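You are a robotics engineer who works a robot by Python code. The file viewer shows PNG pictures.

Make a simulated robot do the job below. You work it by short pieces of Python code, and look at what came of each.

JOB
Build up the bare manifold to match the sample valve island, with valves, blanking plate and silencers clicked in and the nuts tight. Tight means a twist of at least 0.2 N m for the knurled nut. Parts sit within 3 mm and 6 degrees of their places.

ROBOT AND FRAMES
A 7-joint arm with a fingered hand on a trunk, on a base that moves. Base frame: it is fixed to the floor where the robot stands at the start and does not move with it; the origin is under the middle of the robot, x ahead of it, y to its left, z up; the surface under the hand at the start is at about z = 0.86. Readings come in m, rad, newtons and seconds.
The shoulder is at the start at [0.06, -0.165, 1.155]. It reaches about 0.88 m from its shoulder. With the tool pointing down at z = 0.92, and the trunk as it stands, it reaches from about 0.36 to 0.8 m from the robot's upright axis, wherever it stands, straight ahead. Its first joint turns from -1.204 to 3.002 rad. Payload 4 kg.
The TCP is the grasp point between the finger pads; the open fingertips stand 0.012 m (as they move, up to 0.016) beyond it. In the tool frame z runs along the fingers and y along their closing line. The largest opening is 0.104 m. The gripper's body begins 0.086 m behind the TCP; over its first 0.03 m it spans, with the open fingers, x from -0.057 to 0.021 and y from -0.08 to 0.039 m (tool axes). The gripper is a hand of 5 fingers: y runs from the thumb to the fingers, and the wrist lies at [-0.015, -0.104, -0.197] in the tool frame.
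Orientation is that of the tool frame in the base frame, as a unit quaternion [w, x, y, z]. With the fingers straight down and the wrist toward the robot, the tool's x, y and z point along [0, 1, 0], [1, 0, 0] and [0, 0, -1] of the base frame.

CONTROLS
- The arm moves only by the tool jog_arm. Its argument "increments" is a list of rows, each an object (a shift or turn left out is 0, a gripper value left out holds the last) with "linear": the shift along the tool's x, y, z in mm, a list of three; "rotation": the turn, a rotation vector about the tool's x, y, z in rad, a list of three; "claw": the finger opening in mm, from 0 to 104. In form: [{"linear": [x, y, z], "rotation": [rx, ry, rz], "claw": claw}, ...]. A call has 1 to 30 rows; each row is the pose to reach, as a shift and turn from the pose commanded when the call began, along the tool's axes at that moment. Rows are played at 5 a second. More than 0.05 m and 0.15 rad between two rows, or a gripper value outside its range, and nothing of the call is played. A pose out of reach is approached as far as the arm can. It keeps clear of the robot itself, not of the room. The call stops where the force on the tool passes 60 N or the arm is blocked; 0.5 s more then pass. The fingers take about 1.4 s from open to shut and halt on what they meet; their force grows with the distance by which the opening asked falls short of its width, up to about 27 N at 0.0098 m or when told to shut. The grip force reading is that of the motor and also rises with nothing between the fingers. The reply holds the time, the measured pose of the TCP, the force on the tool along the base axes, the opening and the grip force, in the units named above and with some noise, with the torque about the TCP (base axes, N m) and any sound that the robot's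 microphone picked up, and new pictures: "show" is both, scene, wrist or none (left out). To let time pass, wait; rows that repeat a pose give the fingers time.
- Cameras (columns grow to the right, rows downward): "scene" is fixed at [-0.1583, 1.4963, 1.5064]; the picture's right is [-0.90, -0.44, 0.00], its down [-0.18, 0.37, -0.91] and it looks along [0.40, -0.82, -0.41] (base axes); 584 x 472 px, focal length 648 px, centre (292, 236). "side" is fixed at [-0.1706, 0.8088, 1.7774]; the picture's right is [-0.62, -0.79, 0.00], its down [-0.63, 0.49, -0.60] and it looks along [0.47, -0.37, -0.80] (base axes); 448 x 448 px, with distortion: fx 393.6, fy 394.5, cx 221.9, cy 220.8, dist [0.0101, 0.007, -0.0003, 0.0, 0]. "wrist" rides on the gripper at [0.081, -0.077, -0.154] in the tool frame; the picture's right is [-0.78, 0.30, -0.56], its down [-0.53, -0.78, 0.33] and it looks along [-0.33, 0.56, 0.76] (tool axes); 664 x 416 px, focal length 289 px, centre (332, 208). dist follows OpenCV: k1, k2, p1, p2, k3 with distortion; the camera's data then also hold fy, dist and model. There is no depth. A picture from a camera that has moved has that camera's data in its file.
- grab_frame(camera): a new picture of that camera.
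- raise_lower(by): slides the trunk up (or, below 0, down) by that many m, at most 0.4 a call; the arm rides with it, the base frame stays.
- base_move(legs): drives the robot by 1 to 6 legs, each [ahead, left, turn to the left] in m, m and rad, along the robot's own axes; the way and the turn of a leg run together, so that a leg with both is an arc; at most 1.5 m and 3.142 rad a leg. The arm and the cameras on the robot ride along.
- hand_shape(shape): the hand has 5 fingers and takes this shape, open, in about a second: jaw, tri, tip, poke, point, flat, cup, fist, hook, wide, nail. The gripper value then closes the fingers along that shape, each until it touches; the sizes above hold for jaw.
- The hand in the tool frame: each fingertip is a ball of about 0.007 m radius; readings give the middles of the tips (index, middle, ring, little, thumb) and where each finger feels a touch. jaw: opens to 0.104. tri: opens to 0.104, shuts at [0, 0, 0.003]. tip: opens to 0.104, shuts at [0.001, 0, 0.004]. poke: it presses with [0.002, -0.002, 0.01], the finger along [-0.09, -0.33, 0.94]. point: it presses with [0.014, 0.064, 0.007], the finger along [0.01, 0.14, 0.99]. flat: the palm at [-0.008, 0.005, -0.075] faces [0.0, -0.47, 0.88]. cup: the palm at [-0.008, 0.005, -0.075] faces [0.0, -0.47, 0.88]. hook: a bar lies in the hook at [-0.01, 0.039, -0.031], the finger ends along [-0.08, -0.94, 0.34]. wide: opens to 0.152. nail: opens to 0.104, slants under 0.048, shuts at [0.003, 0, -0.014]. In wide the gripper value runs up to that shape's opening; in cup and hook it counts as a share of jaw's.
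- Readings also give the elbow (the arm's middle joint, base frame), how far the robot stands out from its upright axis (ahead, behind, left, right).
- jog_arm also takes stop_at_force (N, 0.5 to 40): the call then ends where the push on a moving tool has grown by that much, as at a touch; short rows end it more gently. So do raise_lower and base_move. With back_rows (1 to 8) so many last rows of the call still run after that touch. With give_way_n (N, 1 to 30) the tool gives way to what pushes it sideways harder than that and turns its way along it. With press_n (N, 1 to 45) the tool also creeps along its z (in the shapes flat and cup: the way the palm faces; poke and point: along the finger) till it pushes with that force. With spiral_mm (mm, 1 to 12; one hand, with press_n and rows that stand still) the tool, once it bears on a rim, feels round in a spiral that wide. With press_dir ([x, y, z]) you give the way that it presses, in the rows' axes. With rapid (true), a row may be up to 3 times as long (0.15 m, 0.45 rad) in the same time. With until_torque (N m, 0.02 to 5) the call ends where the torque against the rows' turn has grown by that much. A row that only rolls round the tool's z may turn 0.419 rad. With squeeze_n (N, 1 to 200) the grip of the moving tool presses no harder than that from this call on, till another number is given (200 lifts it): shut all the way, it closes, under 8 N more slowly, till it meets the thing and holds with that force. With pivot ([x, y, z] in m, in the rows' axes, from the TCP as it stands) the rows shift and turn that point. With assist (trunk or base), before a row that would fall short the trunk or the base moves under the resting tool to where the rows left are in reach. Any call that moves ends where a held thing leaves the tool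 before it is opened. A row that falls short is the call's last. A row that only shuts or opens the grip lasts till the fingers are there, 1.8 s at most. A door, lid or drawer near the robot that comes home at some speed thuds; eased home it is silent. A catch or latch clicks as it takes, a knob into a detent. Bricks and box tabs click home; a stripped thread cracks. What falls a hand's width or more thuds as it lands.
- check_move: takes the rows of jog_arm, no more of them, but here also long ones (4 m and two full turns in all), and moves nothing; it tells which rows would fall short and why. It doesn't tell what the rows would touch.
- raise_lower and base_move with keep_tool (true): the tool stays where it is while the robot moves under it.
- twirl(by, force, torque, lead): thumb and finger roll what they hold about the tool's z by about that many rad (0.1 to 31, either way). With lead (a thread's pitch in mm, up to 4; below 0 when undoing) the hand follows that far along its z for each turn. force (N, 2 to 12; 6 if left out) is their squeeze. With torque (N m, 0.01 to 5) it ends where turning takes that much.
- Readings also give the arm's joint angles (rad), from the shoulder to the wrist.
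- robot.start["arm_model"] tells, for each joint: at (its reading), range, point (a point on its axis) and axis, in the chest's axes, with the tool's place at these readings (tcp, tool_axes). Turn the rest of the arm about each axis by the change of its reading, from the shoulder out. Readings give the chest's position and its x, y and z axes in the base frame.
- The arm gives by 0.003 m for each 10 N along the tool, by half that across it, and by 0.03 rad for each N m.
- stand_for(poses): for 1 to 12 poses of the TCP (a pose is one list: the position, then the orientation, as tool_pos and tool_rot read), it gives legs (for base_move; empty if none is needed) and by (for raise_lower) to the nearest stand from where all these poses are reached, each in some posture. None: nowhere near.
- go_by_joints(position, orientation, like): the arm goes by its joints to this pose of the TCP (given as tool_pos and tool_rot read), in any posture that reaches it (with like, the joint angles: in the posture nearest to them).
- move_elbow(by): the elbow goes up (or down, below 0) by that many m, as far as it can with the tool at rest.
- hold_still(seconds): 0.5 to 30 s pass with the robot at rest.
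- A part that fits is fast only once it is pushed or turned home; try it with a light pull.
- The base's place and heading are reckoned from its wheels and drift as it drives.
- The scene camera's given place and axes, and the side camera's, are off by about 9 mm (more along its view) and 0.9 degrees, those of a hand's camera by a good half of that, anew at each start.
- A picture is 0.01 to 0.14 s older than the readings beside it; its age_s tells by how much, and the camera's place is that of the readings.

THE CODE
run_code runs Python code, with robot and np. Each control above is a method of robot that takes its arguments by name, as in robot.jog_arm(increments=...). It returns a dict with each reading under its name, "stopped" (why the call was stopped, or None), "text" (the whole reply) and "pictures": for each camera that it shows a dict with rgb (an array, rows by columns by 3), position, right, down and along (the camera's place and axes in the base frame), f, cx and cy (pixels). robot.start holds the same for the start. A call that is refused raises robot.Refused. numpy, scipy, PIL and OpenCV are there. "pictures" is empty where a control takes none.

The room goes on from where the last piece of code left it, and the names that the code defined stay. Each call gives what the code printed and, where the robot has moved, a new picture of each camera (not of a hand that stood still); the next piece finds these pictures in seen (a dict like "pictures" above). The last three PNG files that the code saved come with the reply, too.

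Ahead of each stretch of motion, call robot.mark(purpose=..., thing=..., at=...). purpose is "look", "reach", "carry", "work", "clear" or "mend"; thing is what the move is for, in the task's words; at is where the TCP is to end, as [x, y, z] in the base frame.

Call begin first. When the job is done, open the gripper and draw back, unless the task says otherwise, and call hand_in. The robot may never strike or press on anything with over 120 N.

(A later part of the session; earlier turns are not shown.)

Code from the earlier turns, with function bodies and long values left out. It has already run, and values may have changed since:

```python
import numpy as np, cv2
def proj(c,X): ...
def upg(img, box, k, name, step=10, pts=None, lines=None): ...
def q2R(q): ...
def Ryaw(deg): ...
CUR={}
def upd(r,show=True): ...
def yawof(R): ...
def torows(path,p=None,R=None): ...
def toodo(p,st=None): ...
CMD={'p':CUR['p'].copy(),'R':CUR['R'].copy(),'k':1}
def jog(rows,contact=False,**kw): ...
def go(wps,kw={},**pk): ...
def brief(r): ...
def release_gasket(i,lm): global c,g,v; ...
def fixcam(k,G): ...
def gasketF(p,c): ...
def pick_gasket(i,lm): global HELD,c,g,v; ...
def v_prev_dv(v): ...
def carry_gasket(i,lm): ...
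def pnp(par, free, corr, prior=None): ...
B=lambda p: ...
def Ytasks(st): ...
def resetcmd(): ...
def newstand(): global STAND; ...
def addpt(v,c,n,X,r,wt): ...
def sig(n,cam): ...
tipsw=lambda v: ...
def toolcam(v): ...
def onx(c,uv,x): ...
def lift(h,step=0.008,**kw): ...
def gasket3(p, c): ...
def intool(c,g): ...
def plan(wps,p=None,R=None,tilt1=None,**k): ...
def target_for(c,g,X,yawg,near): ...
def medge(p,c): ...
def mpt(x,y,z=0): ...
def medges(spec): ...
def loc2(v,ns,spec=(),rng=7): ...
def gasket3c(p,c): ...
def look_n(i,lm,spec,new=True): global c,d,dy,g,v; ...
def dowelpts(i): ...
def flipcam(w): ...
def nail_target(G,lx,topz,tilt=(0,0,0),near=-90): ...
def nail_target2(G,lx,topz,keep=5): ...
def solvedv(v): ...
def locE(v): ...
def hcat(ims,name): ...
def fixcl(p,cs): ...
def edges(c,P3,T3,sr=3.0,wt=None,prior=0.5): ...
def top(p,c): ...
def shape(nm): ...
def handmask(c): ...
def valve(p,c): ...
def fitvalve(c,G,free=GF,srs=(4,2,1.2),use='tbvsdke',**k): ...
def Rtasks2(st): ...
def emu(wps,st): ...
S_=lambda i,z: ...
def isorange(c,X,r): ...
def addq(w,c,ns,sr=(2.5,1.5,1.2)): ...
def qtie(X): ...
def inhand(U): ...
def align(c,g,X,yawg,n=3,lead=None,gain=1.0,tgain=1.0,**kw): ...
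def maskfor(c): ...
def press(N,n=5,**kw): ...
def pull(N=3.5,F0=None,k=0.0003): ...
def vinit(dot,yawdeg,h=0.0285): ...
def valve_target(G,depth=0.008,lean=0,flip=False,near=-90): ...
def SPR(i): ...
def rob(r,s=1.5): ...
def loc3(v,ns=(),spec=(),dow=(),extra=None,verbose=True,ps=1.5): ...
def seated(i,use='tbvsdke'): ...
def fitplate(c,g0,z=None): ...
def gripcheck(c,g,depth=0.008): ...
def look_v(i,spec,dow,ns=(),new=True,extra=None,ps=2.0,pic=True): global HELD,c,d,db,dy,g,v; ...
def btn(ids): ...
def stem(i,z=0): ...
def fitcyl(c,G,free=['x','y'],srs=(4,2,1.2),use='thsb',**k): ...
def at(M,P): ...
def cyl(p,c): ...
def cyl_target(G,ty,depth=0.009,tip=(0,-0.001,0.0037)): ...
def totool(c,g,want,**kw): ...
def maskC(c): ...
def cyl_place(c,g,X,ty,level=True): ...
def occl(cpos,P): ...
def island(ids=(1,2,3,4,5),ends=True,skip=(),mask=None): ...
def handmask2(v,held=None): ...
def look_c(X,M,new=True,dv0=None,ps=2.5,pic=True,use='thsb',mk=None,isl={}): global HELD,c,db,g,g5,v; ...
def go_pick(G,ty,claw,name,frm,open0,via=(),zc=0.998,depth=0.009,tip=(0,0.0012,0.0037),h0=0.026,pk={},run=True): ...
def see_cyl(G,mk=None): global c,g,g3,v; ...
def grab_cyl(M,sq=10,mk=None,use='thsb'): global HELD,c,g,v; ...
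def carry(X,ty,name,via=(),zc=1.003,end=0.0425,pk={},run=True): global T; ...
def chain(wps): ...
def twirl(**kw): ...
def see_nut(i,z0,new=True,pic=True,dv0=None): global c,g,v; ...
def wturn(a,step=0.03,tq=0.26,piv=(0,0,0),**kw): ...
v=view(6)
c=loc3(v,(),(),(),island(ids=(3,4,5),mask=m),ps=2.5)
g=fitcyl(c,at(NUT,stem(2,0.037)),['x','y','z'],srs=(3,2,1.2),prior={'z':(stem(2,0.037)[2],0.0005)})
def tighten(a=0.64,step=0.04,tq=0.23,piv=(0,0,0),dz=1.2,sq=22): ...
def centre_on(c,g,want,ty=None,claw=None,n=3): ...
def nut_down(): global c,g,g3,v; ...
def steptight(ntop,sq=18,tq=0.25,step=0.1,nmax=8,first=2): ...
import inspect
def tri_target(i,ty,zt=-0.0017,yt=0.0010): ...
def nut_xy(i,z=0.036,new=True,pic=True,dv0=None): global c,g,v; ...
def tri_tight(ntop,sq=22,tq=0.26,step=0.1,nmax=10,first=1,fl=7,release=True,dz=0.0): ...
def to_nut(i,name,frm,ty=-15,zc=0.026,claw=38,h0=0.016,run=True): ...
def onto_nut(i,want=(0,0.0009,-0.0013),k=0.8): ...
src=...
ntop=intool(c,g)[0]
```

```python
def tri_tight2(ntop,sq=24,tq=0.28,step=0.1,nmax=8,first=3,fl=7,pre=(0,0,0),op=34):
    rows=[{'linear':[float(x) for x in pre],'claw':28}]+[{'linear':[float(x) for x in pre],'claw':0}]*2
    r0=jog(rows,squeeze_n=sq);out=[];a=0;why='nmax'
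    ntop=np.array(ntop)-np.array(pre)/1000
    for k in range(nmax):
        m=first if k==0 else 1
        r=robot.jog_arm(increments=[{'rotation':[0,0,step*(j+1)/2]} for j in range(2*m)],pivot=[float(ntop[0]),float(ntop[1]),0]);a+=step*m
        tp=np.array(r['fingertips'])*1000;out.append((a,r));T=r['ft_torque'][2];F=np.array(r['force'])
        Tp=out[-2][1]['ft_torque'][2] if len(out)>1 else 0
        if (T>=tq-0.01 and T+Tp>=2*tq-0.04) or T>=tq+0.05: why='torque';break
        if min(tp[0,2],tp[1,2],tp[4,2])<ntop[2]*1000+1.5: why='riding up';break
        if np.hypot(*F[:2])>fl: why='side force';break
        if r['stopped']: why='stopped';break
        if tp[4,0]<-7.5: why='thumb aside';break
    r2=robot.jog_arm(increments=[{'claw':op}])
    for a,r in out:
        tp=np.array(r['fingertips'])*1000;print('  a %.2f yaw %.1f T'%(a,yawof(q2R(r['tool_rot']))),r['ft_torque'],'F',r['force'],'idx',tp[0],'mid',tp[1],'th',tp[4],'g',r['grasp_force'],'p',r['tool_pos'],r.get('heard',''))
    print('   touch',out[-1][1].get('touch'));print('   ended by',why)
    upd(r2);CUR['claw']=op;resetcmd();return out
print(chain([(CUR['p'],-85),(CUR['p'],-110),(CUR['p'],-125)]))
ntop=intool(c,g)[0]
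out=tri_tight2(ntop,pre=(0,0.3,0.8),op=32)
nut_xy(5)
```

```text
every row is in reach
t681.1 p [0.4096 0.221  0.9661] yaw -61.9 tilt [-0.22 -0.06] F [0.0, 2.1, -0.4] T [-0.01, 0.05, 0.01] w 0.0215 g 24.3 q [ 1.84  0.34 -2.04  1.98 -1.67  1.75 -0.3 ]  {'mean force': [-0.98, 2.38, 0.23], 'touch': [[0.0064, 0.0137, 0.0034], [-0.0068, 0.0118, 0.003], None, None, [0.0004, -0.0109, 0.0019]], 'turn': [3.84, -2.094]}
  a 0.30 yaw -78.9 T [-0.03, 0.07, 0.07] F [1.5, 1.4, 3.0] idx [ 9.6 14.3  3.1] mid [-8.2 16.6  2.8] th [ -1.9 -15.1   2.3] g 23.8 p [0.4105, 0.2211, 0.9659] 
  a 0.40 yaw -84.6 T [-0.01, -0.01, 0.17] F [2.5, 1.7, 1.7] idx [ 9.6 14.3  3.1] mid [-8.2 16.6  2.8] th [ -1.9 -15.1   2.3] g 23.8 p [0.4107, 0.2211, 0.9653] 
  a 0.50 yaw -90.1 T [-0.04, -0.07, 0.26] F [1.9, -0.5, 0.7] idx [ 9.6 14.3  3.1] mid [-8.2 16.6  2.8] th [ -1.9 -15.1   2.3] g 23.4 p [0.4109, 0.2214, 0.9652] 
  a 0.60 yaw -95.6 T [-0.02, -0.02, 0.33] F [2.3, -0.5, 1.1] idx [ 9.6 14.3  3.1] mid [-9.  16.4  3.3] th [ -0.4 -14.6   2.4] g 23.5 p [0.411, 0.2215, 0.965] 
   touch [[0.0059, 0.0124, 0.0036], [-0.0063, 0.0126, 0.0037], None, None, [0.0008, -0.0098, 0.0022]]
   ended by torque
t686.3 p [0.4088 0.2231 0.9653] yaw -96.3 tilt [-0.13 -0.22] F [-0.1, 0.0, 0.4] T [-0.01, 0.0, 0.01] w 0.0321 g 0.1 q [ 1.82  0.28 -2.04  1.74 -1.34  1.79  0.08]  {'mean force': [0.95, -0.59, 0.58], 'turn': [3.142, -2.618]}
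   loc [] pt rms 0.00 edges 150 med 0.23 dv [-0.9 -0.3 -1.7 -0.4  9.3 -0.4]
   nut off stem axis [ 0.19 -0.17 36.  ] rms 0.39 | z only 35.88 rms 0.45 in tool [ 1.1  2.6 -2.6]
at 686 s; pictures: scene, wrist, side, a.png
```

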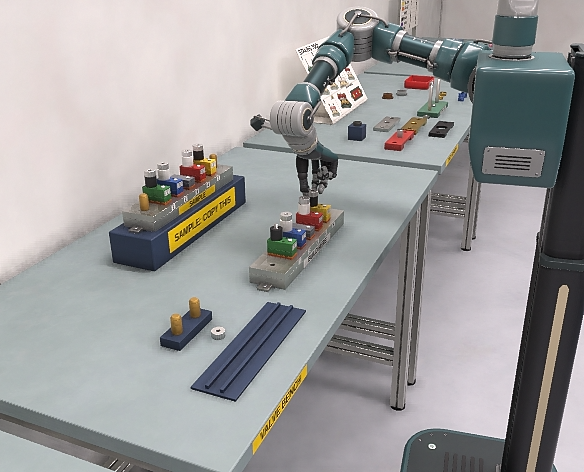

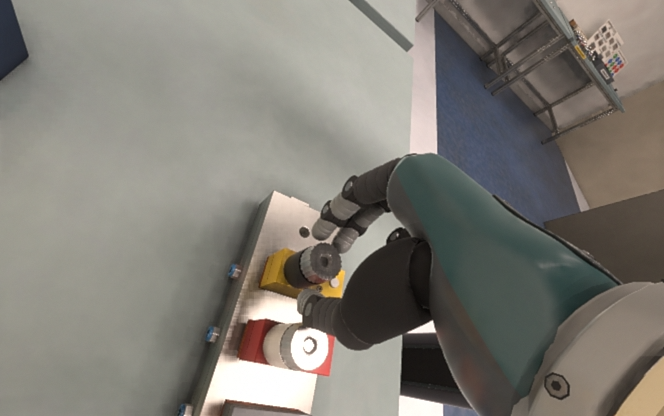

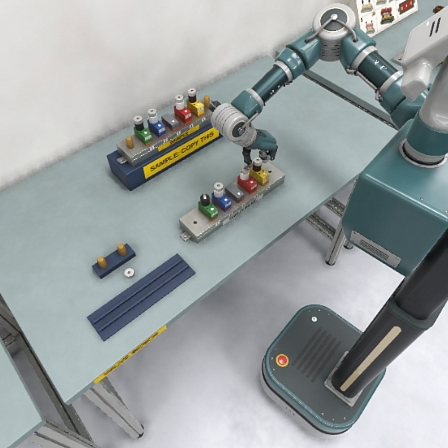

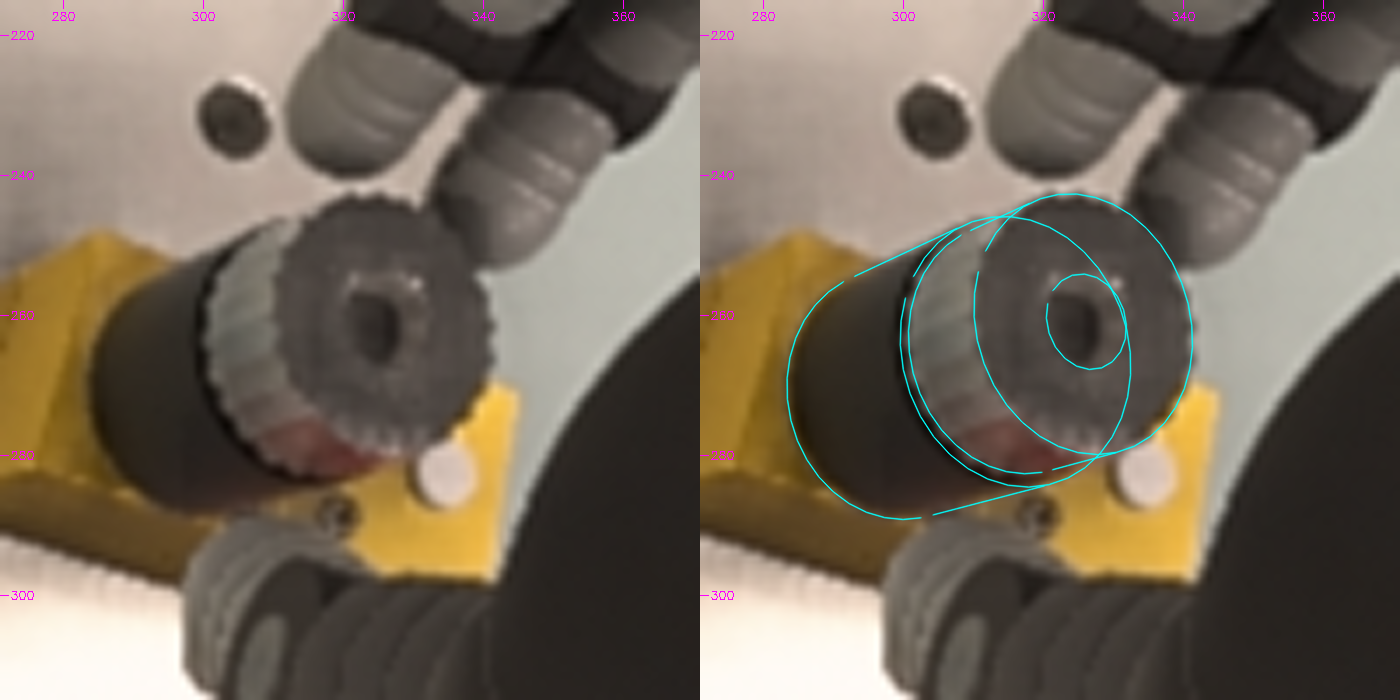

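```python
def to_nut(i,name,ty=-15,zc=0.030,claw=38,h0=0.016,run=True,pk={}):
    Nn=toodo(stem(i,0.036))
    T=Nn-Ryaw(ty)@np.array([0,0.0010,-0.0017]);p=CUR['p'].copy();y0=CUR['yaw'];resetcmd()
    d=(T-p)[:2];d/=np.linalg.norm(d)
    wps=[(p+[0,0,0.010],y0,CUR['claw']),(p+[0,0,0.021],y0,CUR['claw']),(p+np.r_[0.010*d,zc],y0+(ty-y0)*0.08,claw),(T+np.r_[-0.008*d,zc],ty-(ty-y0)*0.03,claw),(T+[0,0,h0+0.004],ty,claw),(T+[0,0,h0],ty,claw)]
    path=plan(wps,p=CMD['p'],R=CMD['R'],**pk);t=robot.check_move(increments=torows(path,CMD['p'],CMD['R']))['text'].split('\n')[0];print(len(path),t)
    if not run or 'every row' not in t:
        for w in path: print(np.round(w[0],4),round(w[3],1),w[2])
        return None
    robot.mark(purpose="reach",thing=name,at=[float(x) for x in T])
    return go(wps,**pk)
to_nut(2,"",run=False)
```

```text
15 every row is in reach
[0.4088 0.2231 0.9759] -96.3 32.0
[0.4085 0.2285 0.9911] -92.8 35.2040750501323
[0.408  0.2398 0.9952] -86.0 38.0
[0.4074 0.2519 0.9952] -79.3 38.0
[0.4068 0.264  0.9951] -72.5 38.0
[0.4062 0.2761 0.995 ] -65.7 38.0
[0.4056 0.2882 0.9949] -58.9 38.0
[0.405  0.3004 0.9948] -52.1 38.0
[0.4045 0.3125 0.9947] -45.4 38.0
[0.4039 0.3246 0.9946] -38.6 38.0
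[0.4033 0.3367 0.9945] -31.8 38.0
[0.4027 0.3488 0.9944] -25.0 38.0
[0.4022 0.3596 0.9943] -19.0 38.0
[0.4017 0.369  0.986 ] -15.4 38.0
[0.4016 0.3703 0.9803] -15.0 38.0
at 686 s; pictures: scene, wrist, side
```

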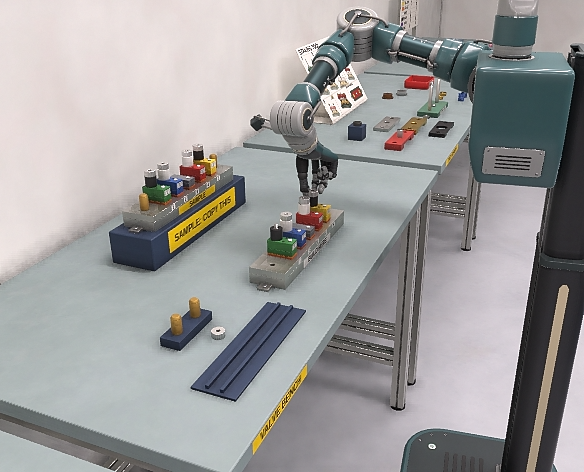

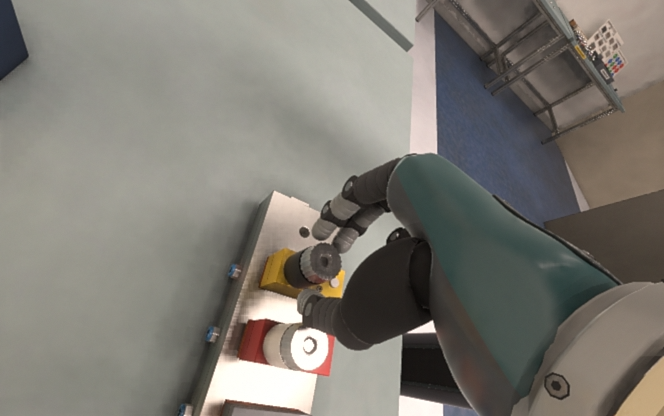

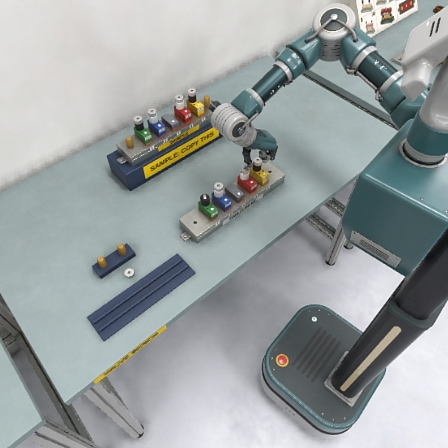

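```python
r=to_nut(2,"knurled nut on the blue valve (three-finger grip to tighten it)",pk=dict(acc=0.012))
nut_xy(2,dv0=np.r_[v['dv'][:3],0,0,0])
```

```text
16 every row is in reach
t689.8 p [0.4012 0.3682 0.9813] yaw -15.4 tilt [-0.2 -0.3] F [-0.4, 0.4, 0.0] T [-0.02, 0.04, 0.02] w 0.0373 g 0.0 q [ 1.94  0.06 -2.04  1.91 -1.87  1.46 -0.82]  {'turn': [4.712, -1.396]}
   err mm [-0.4 -2.1  1. ]
   loc [] pt rms 0.00 edges 332 med 0.37 dv [-0.6 -0.1 -0.9 -4.3 -3.8  0.3]
   nut off stem axis [ 0.04  0.25 36.  ] rms 0.84 | z only 35.85 rms 0.74 in tool [ 1.   1.5 14.1]
at 690 s; pictures: scene, wrist, side, a.png
```

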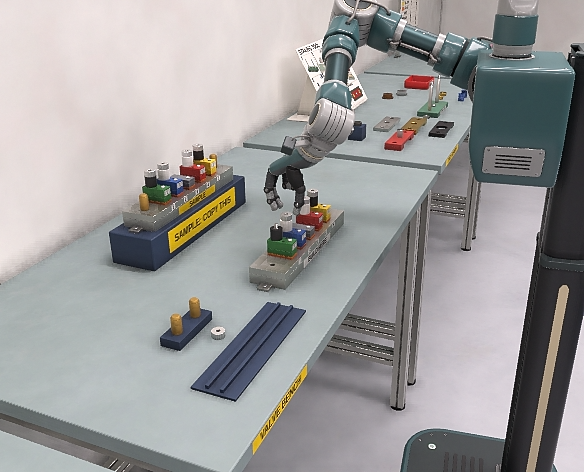

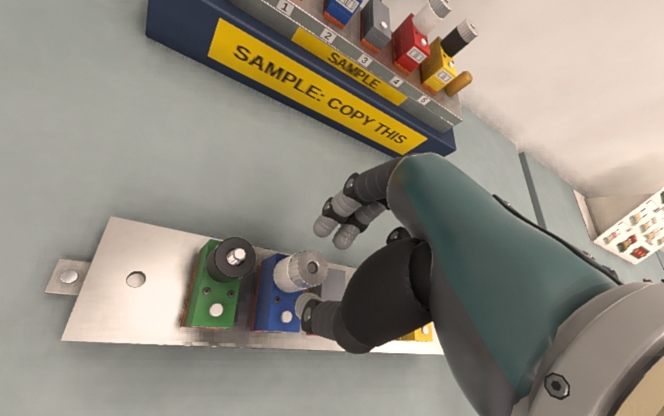

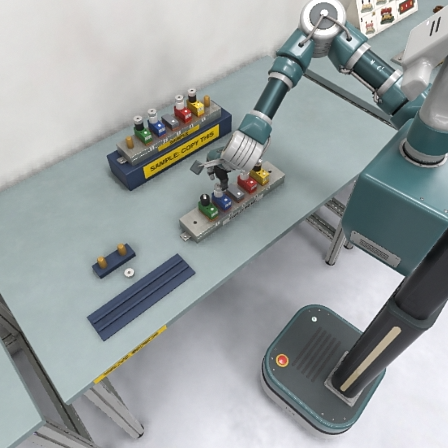

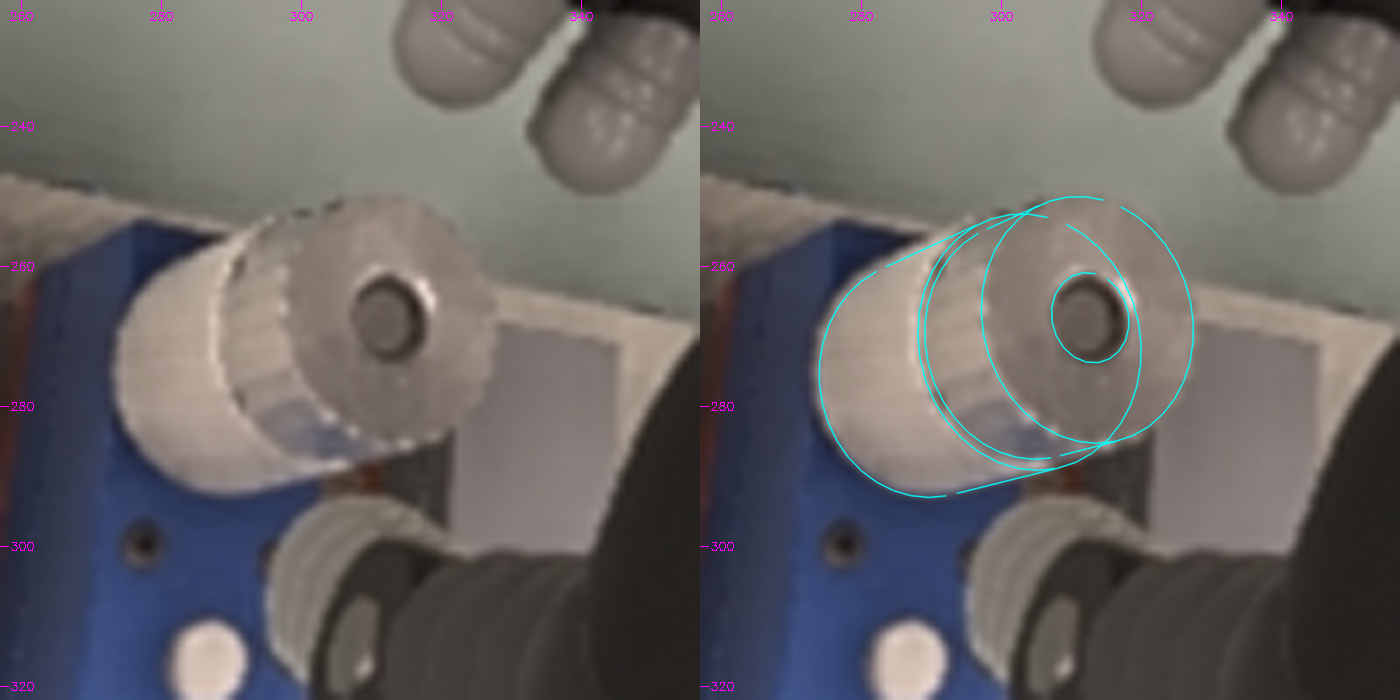

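```python
onto_nut(2,want=(0,0.0009,-0.0015))
```

```text
t691.3 p [0.402  0.3694 0.9652] yaw -15.4 tilt [-0.11 -0.23] F [0.0, -0.4, -0.3] T [0.0, -0.03, 0.01] w 0.0369 g 0.0 q [ 1.9   0.05 -2.06  1.9  -1.9   1.44 -0.8 ]  {'turn': [4.538, -1.571]}
[[0.0085, 0.0243, 0.0045], [-0.0092, 0.0266, 0.0038], [-0.0244, -0.0073, -0.0563], [-0.0363, -0.0071, -0.0621], [-0.0001, -0.0257, 0.0034]]
   loc [] pt rms 0.00 edges 299 med 0.38 dv [-0.2  0.5 -1.2 -4.6 -4.9 -0.5]
   nut off stem axis [ 0.04 -0.13 36.  ] rms 0.56 | z only 36.21 rms 0.57 in tool [-0.6  0.3 -1.5]
at 691 s; pictures: scene, wrist, side, a.png
```

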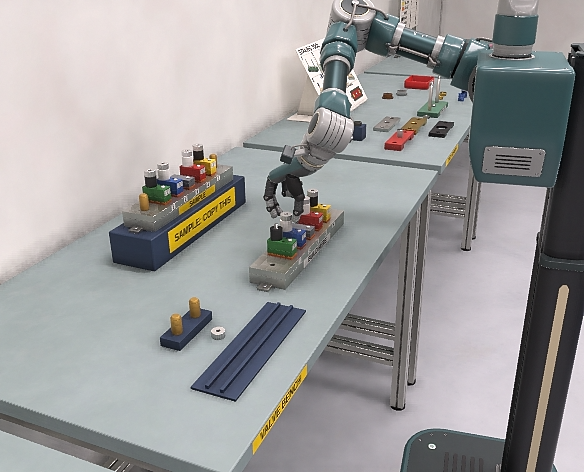

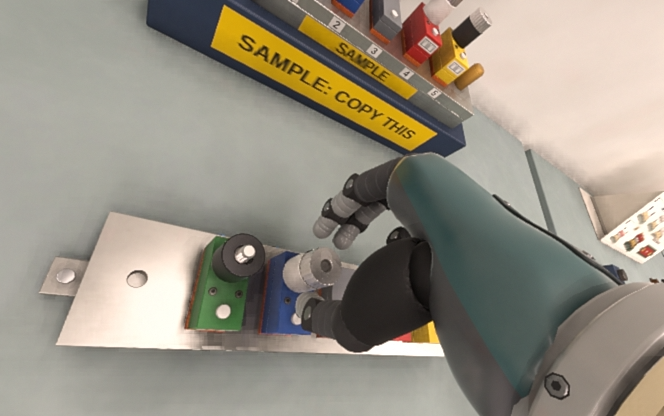

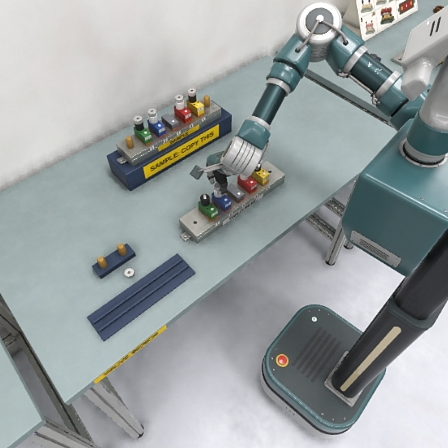

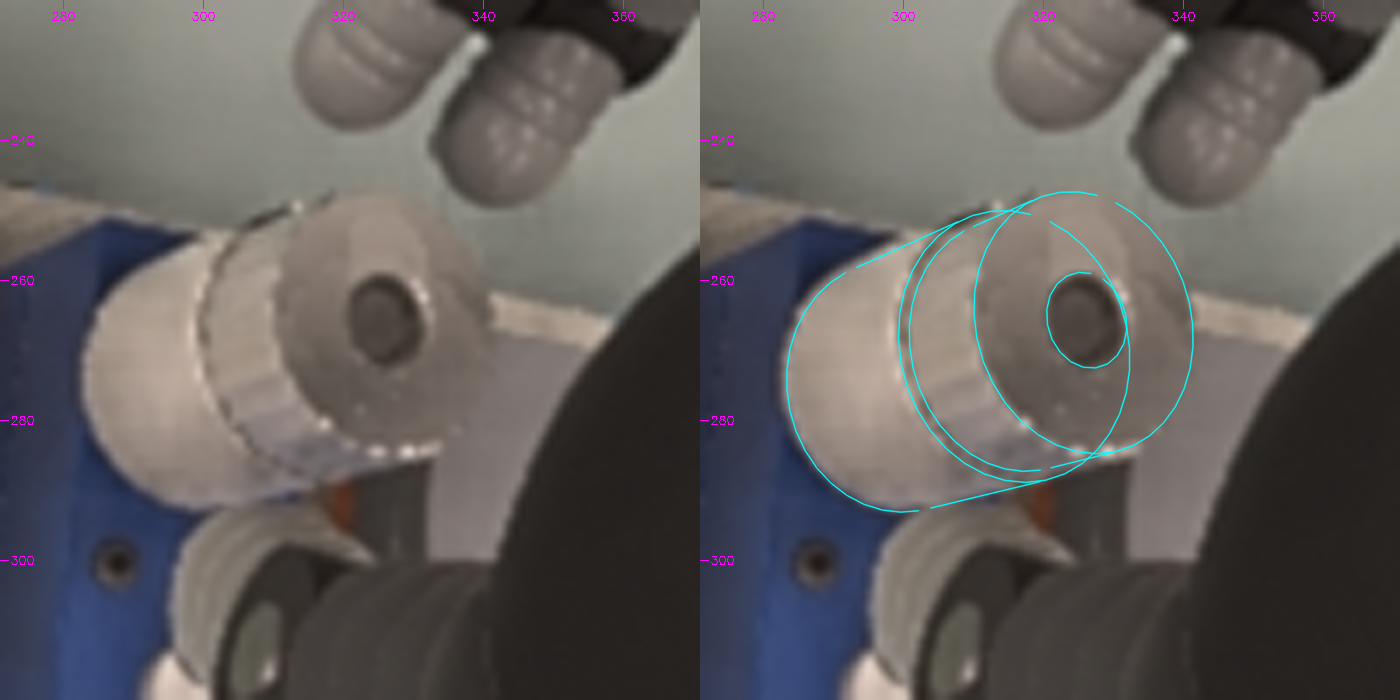

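```python
def tri_tight3(ntop,sq=24,tq=0.28,step=0.1,nmax=10,first=1,fl=7,pre=(0,0,0),op=34):
    global PICS
    rows=[{'linear':[float(x) for x in pre],'claw':28}]+[{'linear':[float(x) for x in pre],'claw':0}]*2
    r0=jog(rows,squeeze_n=sq,show='wrist');out=[];a=0;why='nmax';PICS=[r0]
    ntop=np.array(ntop)-np.array(pre)/1000
    for k in range(nmax):
        m=first if k==0 else 1
        r=robot.jog_arm(increments=[{'rotation':[0,0,step*(j+1)/2]} for j in range(2*m)],pivot=[float(ntop[0]),float(ntop[1]),0],show='wrist');a+=step*m;PICS.append(r)
        tp=np.array(r['fingertips'])*1000;out.append((a,r));T=r['ft_torque'][2];F=np.array(r['force'])
        Tp=out[-2][1]['ft_torque'][2] if len(out)>1 else 0
        if (T>=tq-0.01 and T+Tp>=2*tq-0.05) or T>=tq+0.05: why='torque';break
        if min(tp[0,2],tp[1,2],tp[4,2])<ntop[2]*1000+1.5: why='riding up';break
        if np.hypot(*F[:2])>fl: why='side force';break
        if r['stopped']: why='stopped';break
        if tp[4,0]<-7.5: why='thumb aside';break
    r2=robot.jog_arm(increments=[{'claw':op}],show='wrist');PICS.append(r2)
    for a,r in out:
        tp=np.array(r['fingertips'])*1000;print('  a %.2f yaw %.1f T'%(a,yawof(q2R(r['tool_rot']))),r['ft_torque'],'F',r['force'],'idx',tp[0],'mid',tp[1],'th',tp[4],'g',r['grasp_force'],'p',r['tool_pos'],r.get('heard',''))
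    print('   touch',out[-1][1].get('touch'));print('   ended by',why)
    upd(r2);CUR['claw']=op;resetcmd();return out
ntop=intool(c,g)[0]
robot.mark(purpose="work",thing="knurled nut on the blue valve (tighten)",at=[float(x) for x in CUR['p']])
out=tri_tight3(ntop,pre=(-0.3,-0.3,0.3))
nut_xy(2,pic=False)
from PIL import Image
import cv2
ims=[cv2.resize(r['pictures']['wrist']['rgb'][228:308,280:360],None,fx=6,fy=6,interpolation=cv2.INTER_CUBIC) for r in PICS]
while len(ims)%4: ims.append(ims[0]*0)
Image.fromarray(np.vstack([np.hstack(ims[i:i+4]) for i in range(0,len(ims),4)])).save('b.png')
```

```text
t693.0 p [0.4013 0.3705 0.9651] yaw -15.0 tilt [-0.18 -0.14] F [-0.7, 0.6, -0.1] T [-0.01, -0.01, -0.04] w 0.0175 g 17.6 q [ 1.9   0.05 -2.07  1.9  -1.91  1.44 -0.81]  {'mean force': [0.5, -0.07, 0.5], 'touch': [[0.006, 0.0108, 0.004], [-0.0054, 0.0115, 0.0031], None, None, [-0.0011, -0.0099, 0.0034]], 'turn': [4.538, -1.571]}
  a 0.10 yaw -20.5 T [0.02, -0.03, 0.0] F [-1.0, 2.0, -0.2] idx [10.1 12.9  4.2] mid [-7.6 15.2  3.6] th [  1.  -16.1   3.3] g 23.8 p [0.4017, 0.3702, 0.9654] 
  a 0.20 yaw -26.2 T [0.01, -0.04, 0.08] F [-0.4, 1.5, 0.1] idx [10.8 12.8  3.7] mid [-7.7 16.   3.1] th [ -2.7 -16.2   3. ] g 24.0 p [0.4018, 0.3705, 0.9651] 
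  a 0.30 yaw -32.0 T [-0.03, -0.04, 0.16] F [-1.0, 1.9, 1.1] idx [10.8 11.6  4.2] mid [-7.  15.5  3.7] th [ -2.7 -16.2   3. ] g 24.2 p [0.4023, 0.3706, 0.9648] 
  a 0.40 yaw -37.2 T [0.0, -0.05, 0.29] F [0.2, 3.5, 0.6] idx [ 9.8 11.4  4.2] mid [-7.5 16.   3.5] th [ -2.7 -16.2   3. ] g 23.9 p [0.4026, 0.371, 0.9648] 
  a 0.50 yaw -43.7 T [0.0, 0.0, 0.07] F [13.8, 1.1, 0.4] idx [8.2 6.1 1.6] mid [-10.4  10.6   2.4] th [13.1  3.1 -3.8] g 24.5 p [0.4095, 0.3685, 0.9631] 
   touch [[0.0074, 0.0026, 0.0041], [-0.0092, 0.0053, 0.0022], None, None, None]
   ended by riding up
t700.5 p [0.4276 0.3608 0.9682] yaw -45.5 tilt [ 1.75 -0.03] F [27.9, -8.9, 8.3] T [0.05, 0.02, -0.22] w 0.0407 g 0.0 q [ 1.81 -0.01 -1.99  1.68 -1.73  1.71 -0.51]  {'mean force': [15.54, -5.76, 3.46], 'touch': [None, None, None, None, [-0.0015, -0.0174, 0.0021]], 'turn': [4.189, -1.92]}
   loc [] pt rms 0.00 edges 248 med 0.40 dv [ 0.1  0.9 -1.  -2.9  2.7  1.3]
   nut off stem axis [ 0.36  1.41 36.  ] rms 0.10 | z only 33.09 rms 0.09 in tool [ -9.9 -25.    0.9]
at 701 s; pictures: scene, wrist, side, b.png
```

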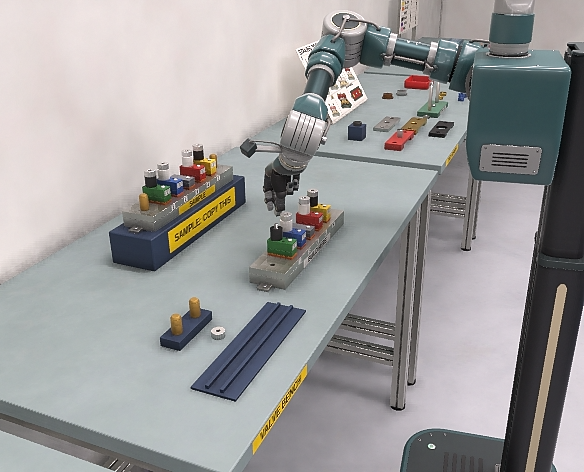

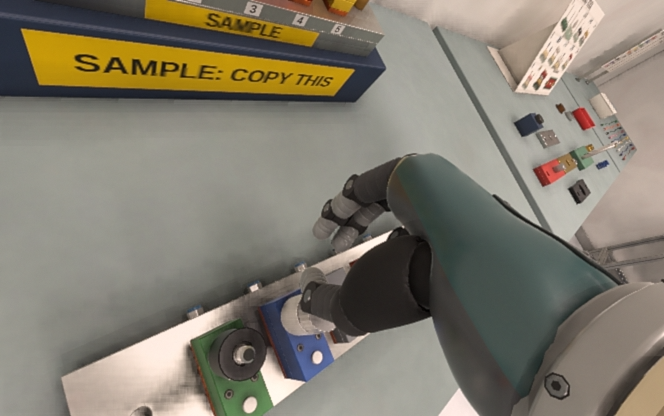

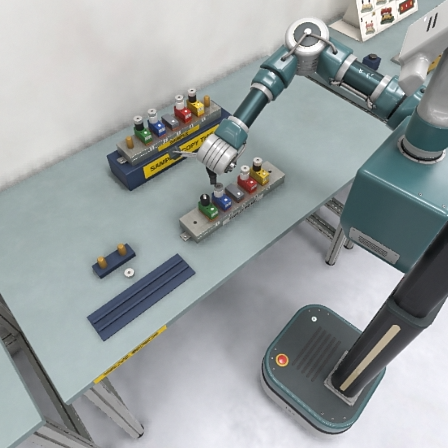

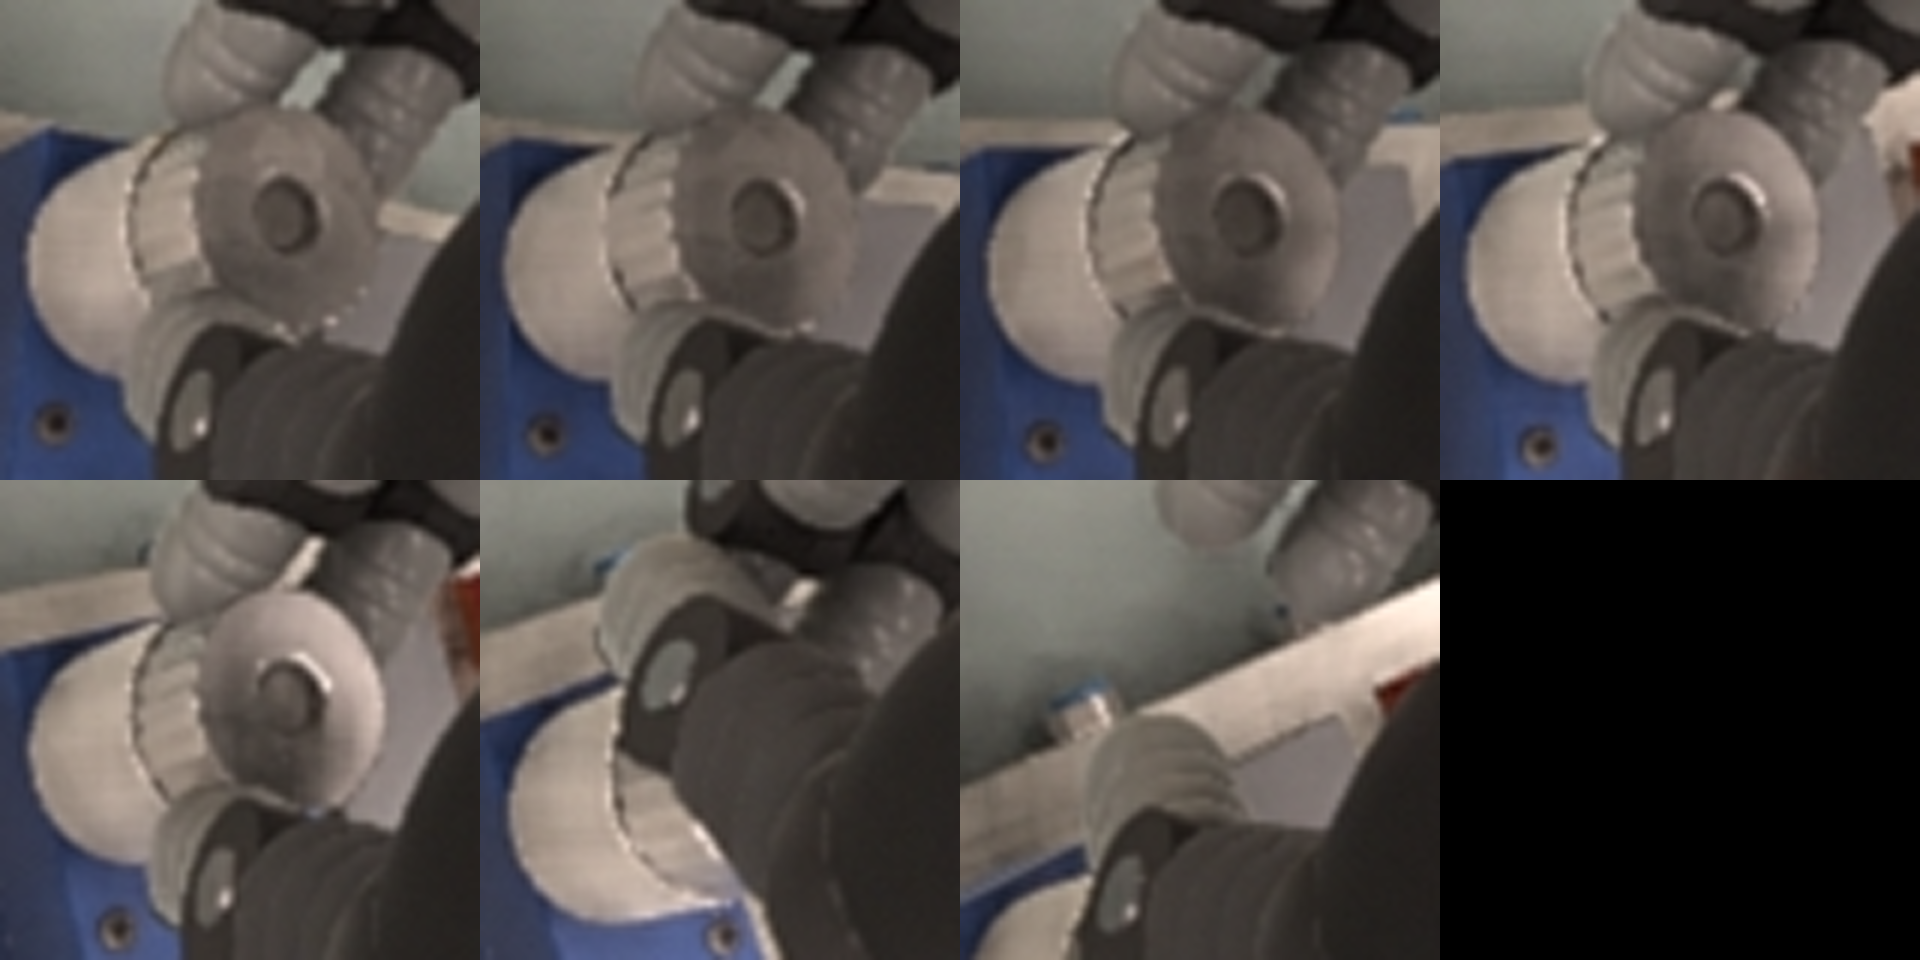

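```python
for r in PICS[-3:]:
    print(r['text']);print()
```

```text
time: 696.5
tool_pos: [0.4026, 0.371, 0.9648]
tool_rot: [0.0, 0.896, 0.445, 0.0]
force: [0.2, 3.5, 0.6]
ft_torque: [0.0, -0.05, 0.29]
width: 0.0136
grasp_force: 23.9
shape: tri
fingertips: [[0.0098, 0.0114, 0.0042], [-0.0075, 0.016, 0.0035], [-0.0246, -0.004, -0.0655], [-0.0374, -0.0057, -0.0703], [-0.0027, -0.0162, 0.003]]
touch: [[0.0076, 0.0087, 0.0041], [-0.0055, 0.0119, 0.0057], -, -, [-0.0007, -0.0108, 0.0018]]
joint angles: [1.845, -0.023, -2.011, 1.747, -1.733, 1.63, -0.574]
elbow: [0.3647, 0.1423, 1.3061]
joints allow a turn about the tool's z of: [4.189, -1.92]
trunk travel left (down, up): [-0.718, 0.192]
robot x, y, heading: [-0.0472, 0.2052, 0.181]
stands out: [0.512, 0.24, 0.24, 0.24]
chest position: [-0.0411, 0.2084, 1.2207]
chest axes: [[0.984, 0.178, -0.0029], [-0.178, 0.984, 0.0], [0.0028, 0.0005, 1.0]]

time: 697.4
tool_pos: [0.4095, 0.3685, 0.9631]
tool_rot: [0.0, 0.919, 0.393, 0.004]
force: [13.8, 1.1, 0.4]
ft_torque: [0.0, 0.0, 0.07]
width: 0.0099
grasp_force: 24.5
shape: tri
fingertips: [[0.0082, 0.0061, 0.0016], [-0.0104, 0.0106, 0.0024], [-0.0246, -0.004, -0.0655], [-0.0374, -0.0057, -0.0703], [0.0131, 0.0031, -0.0038]]
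touch: [[0.0074, 0.0026, 0.0041], [-0.0092, 0.0053, 0.0022], -, -, -]
joint angles: [1.798, -0.024, -1.981, 1.7, -1.721, 1.698, -0.508]
elbow: [0.3684, 0.1418, 1.2922]
joints allow a turn about the tool's z of: [4.189, -1.92]
trunk travel left (down, up): [-0.718, 0.192]
robot x, y, heading: [-0.0468, 0.2051, 0.179]
stands out: [0.515, 0.24, 0.24, 0.24]
chest position: [-0.0378, 0.2085, 1.2254]
chest axes: [[0.9842, 0.1769, -0.0058], [-0.1769, 0.9842, 0.001], [0.0059, 0.0001, 1.0]]

time: 700.5
tool_pos: [0.4276, 0.3608, 0.9682]
tool_rot: [0.006, 0.925, 0.379, 0.014]
force: [27.9, -8.9, 8.3]
mean force: [15.54, -5.76, 3.46]
ft_torque: [0.05, 0.02, -0.22]
width: 0.0407
grasp_force: 0.0
shape: tri
fingertips: [[0.0092, 0.0242, 0.0037], [-0.0087, 0.0232, 0.0046], [-0.0254, -0.0073, -0.0563], [-0.037, -0.0083, -0.062], [0.0035, -0.0119, 0.0003]]
touch: [-, -, -, -, [-0.0015, -0.0174, 0.0021]]
joint angles: [1.806, -0.009, -1.99, 1.679, -1.733, 1.707, -0.511]
elbow: [0.3661, 0.1359, 1.2944]
joints allow a turn about the tool's z of: [4.189, -1.92]
trunk travel left (down, up): [-0.72, 0.19]
robot x, y, heading: [-0.0469, 0.205, 0.179]
stands out: [0.535, 0.24, 0.24, 0.241]
chest position: [-0.0346, 0.2051, 1.2252]
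chest axes: [[0.9842, 0.1771, -0.0074], [-0.1771, 0.9842, 0.0035], [0.0079, -0.0022, 1.0]]
at 701 s; pictures: none, as the robot has not moved
```

```python
Rc=Ryaw(-43.7)
robot.mark(purpose="mend",thing="free the thumb from the blue valve's nut",at=[0.435,0.361,0.995])
seq=[((14,-5,0.5),20),((27,-10,1.5),12),((32,-10,3),12),((33,-10,6),12),((33,-10,16),12),((33,-10,27),12),((33,-10,31),12)]
rows=[{'linear':[float(x) for x in Rc.T@np.array(d)],'claw':cl} for d,cl in seq]
r=upd(robot.jog_arm(increments=rows,squeeze_n=8));resetcmd();CUR['claw']=12
print(r['text'])
```

```text
t702.4 p [0.4365 0.3605 0.9955] yaw -43.6 tilt [0.11 0.05] F [0.5, 0.6, 0.7] T [-0.02, 0.01, -0.04] w 0.0125 g 0.1 q [ 1.85  0.03 -1.96  1.66 -1.7   1.7  -0.62]  {'turn': [4.189, -1.92]}
time: 702.4
tool_pos: [0.4365, 0.3605, 0.9955]
tool_rot: [0.0, 0.919, 0.394, 0.001]
force: [0.5, 0.6, 0.7]
ft_torque: [-0.02, 0.01, -0.04]
width: 0.0125
grasp_force: 0.1
shape: tri
fingertips: [[0.0085, 0.0135, 0.004], [-0.0084, 0.0127, 0.0041], [-0.0244, -0.0072, -0.0555], [-0.037, -0.0083, -0.062], [-0.0003, -0.0143, 0.0028]]
joint angles: [1.847, 0.028, -1.96, 1.655, -1.702, 1.7, -0.625]
elbow: [0.3662, 0.1262, 1.311]
joints allow a turn about the tool's z of: [4.189, -1.92]
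trunk travel left (down, up): [-0.72, 0.19]
robot x, y, heading: [-0.0472, 0.2051, 0.179]
stands out: [0.542, 0.24, 0.24, 0.24]
chest position: [-0.041, 0.2077, 1.2239]
chest axes: [[0.9841, 0.1779, -0.0029], [-0.1779, 0.9841, 0.0007], [0.003, -0.0001, 1.0]]
at 702 s; pictures: scene, wrist, side
```

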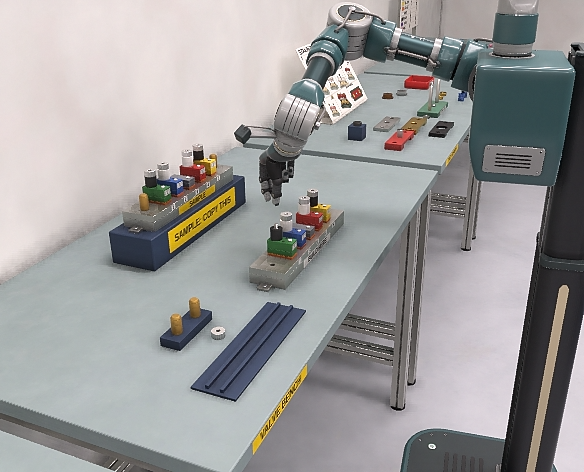

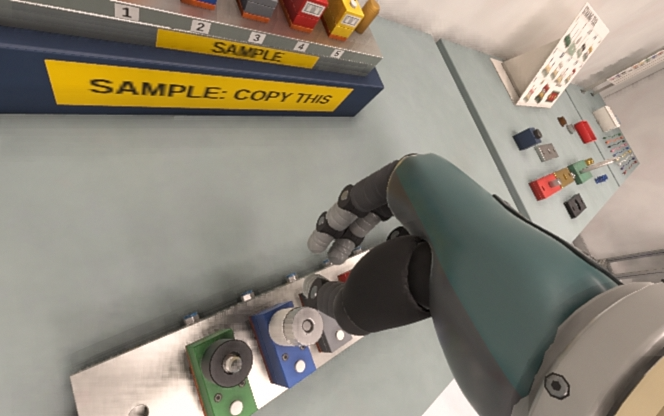

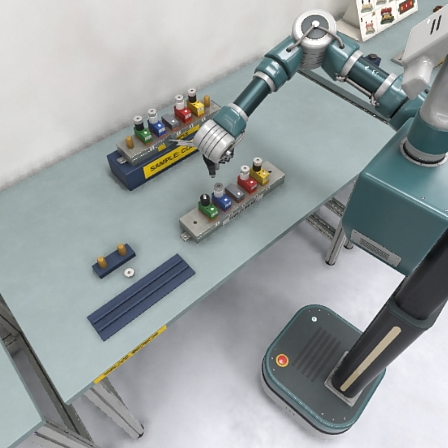

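```python
nut_xy(2,dv0=np.r_[-0.0002,0.0005,-0.0012,v['dv'][3:]])
upg(c['rgb'],(160,240,400,416),6,'b.png',lines=[proj(c,P) for P in c['_L']],step=20)
```

```text
loc [] pt rms 0.00 edges 274 med 0.36 dv [ 1.1  0.3 -1.1 -4.3  4.8 -1. ]
   nut off stem axis [-0.16  0.35 36.  ] rms 0.62 | z only 35.07 rms 1.12 in tool [-17.1 -31.   27.9]
at 702 s; pictures: a.png, b.png
```

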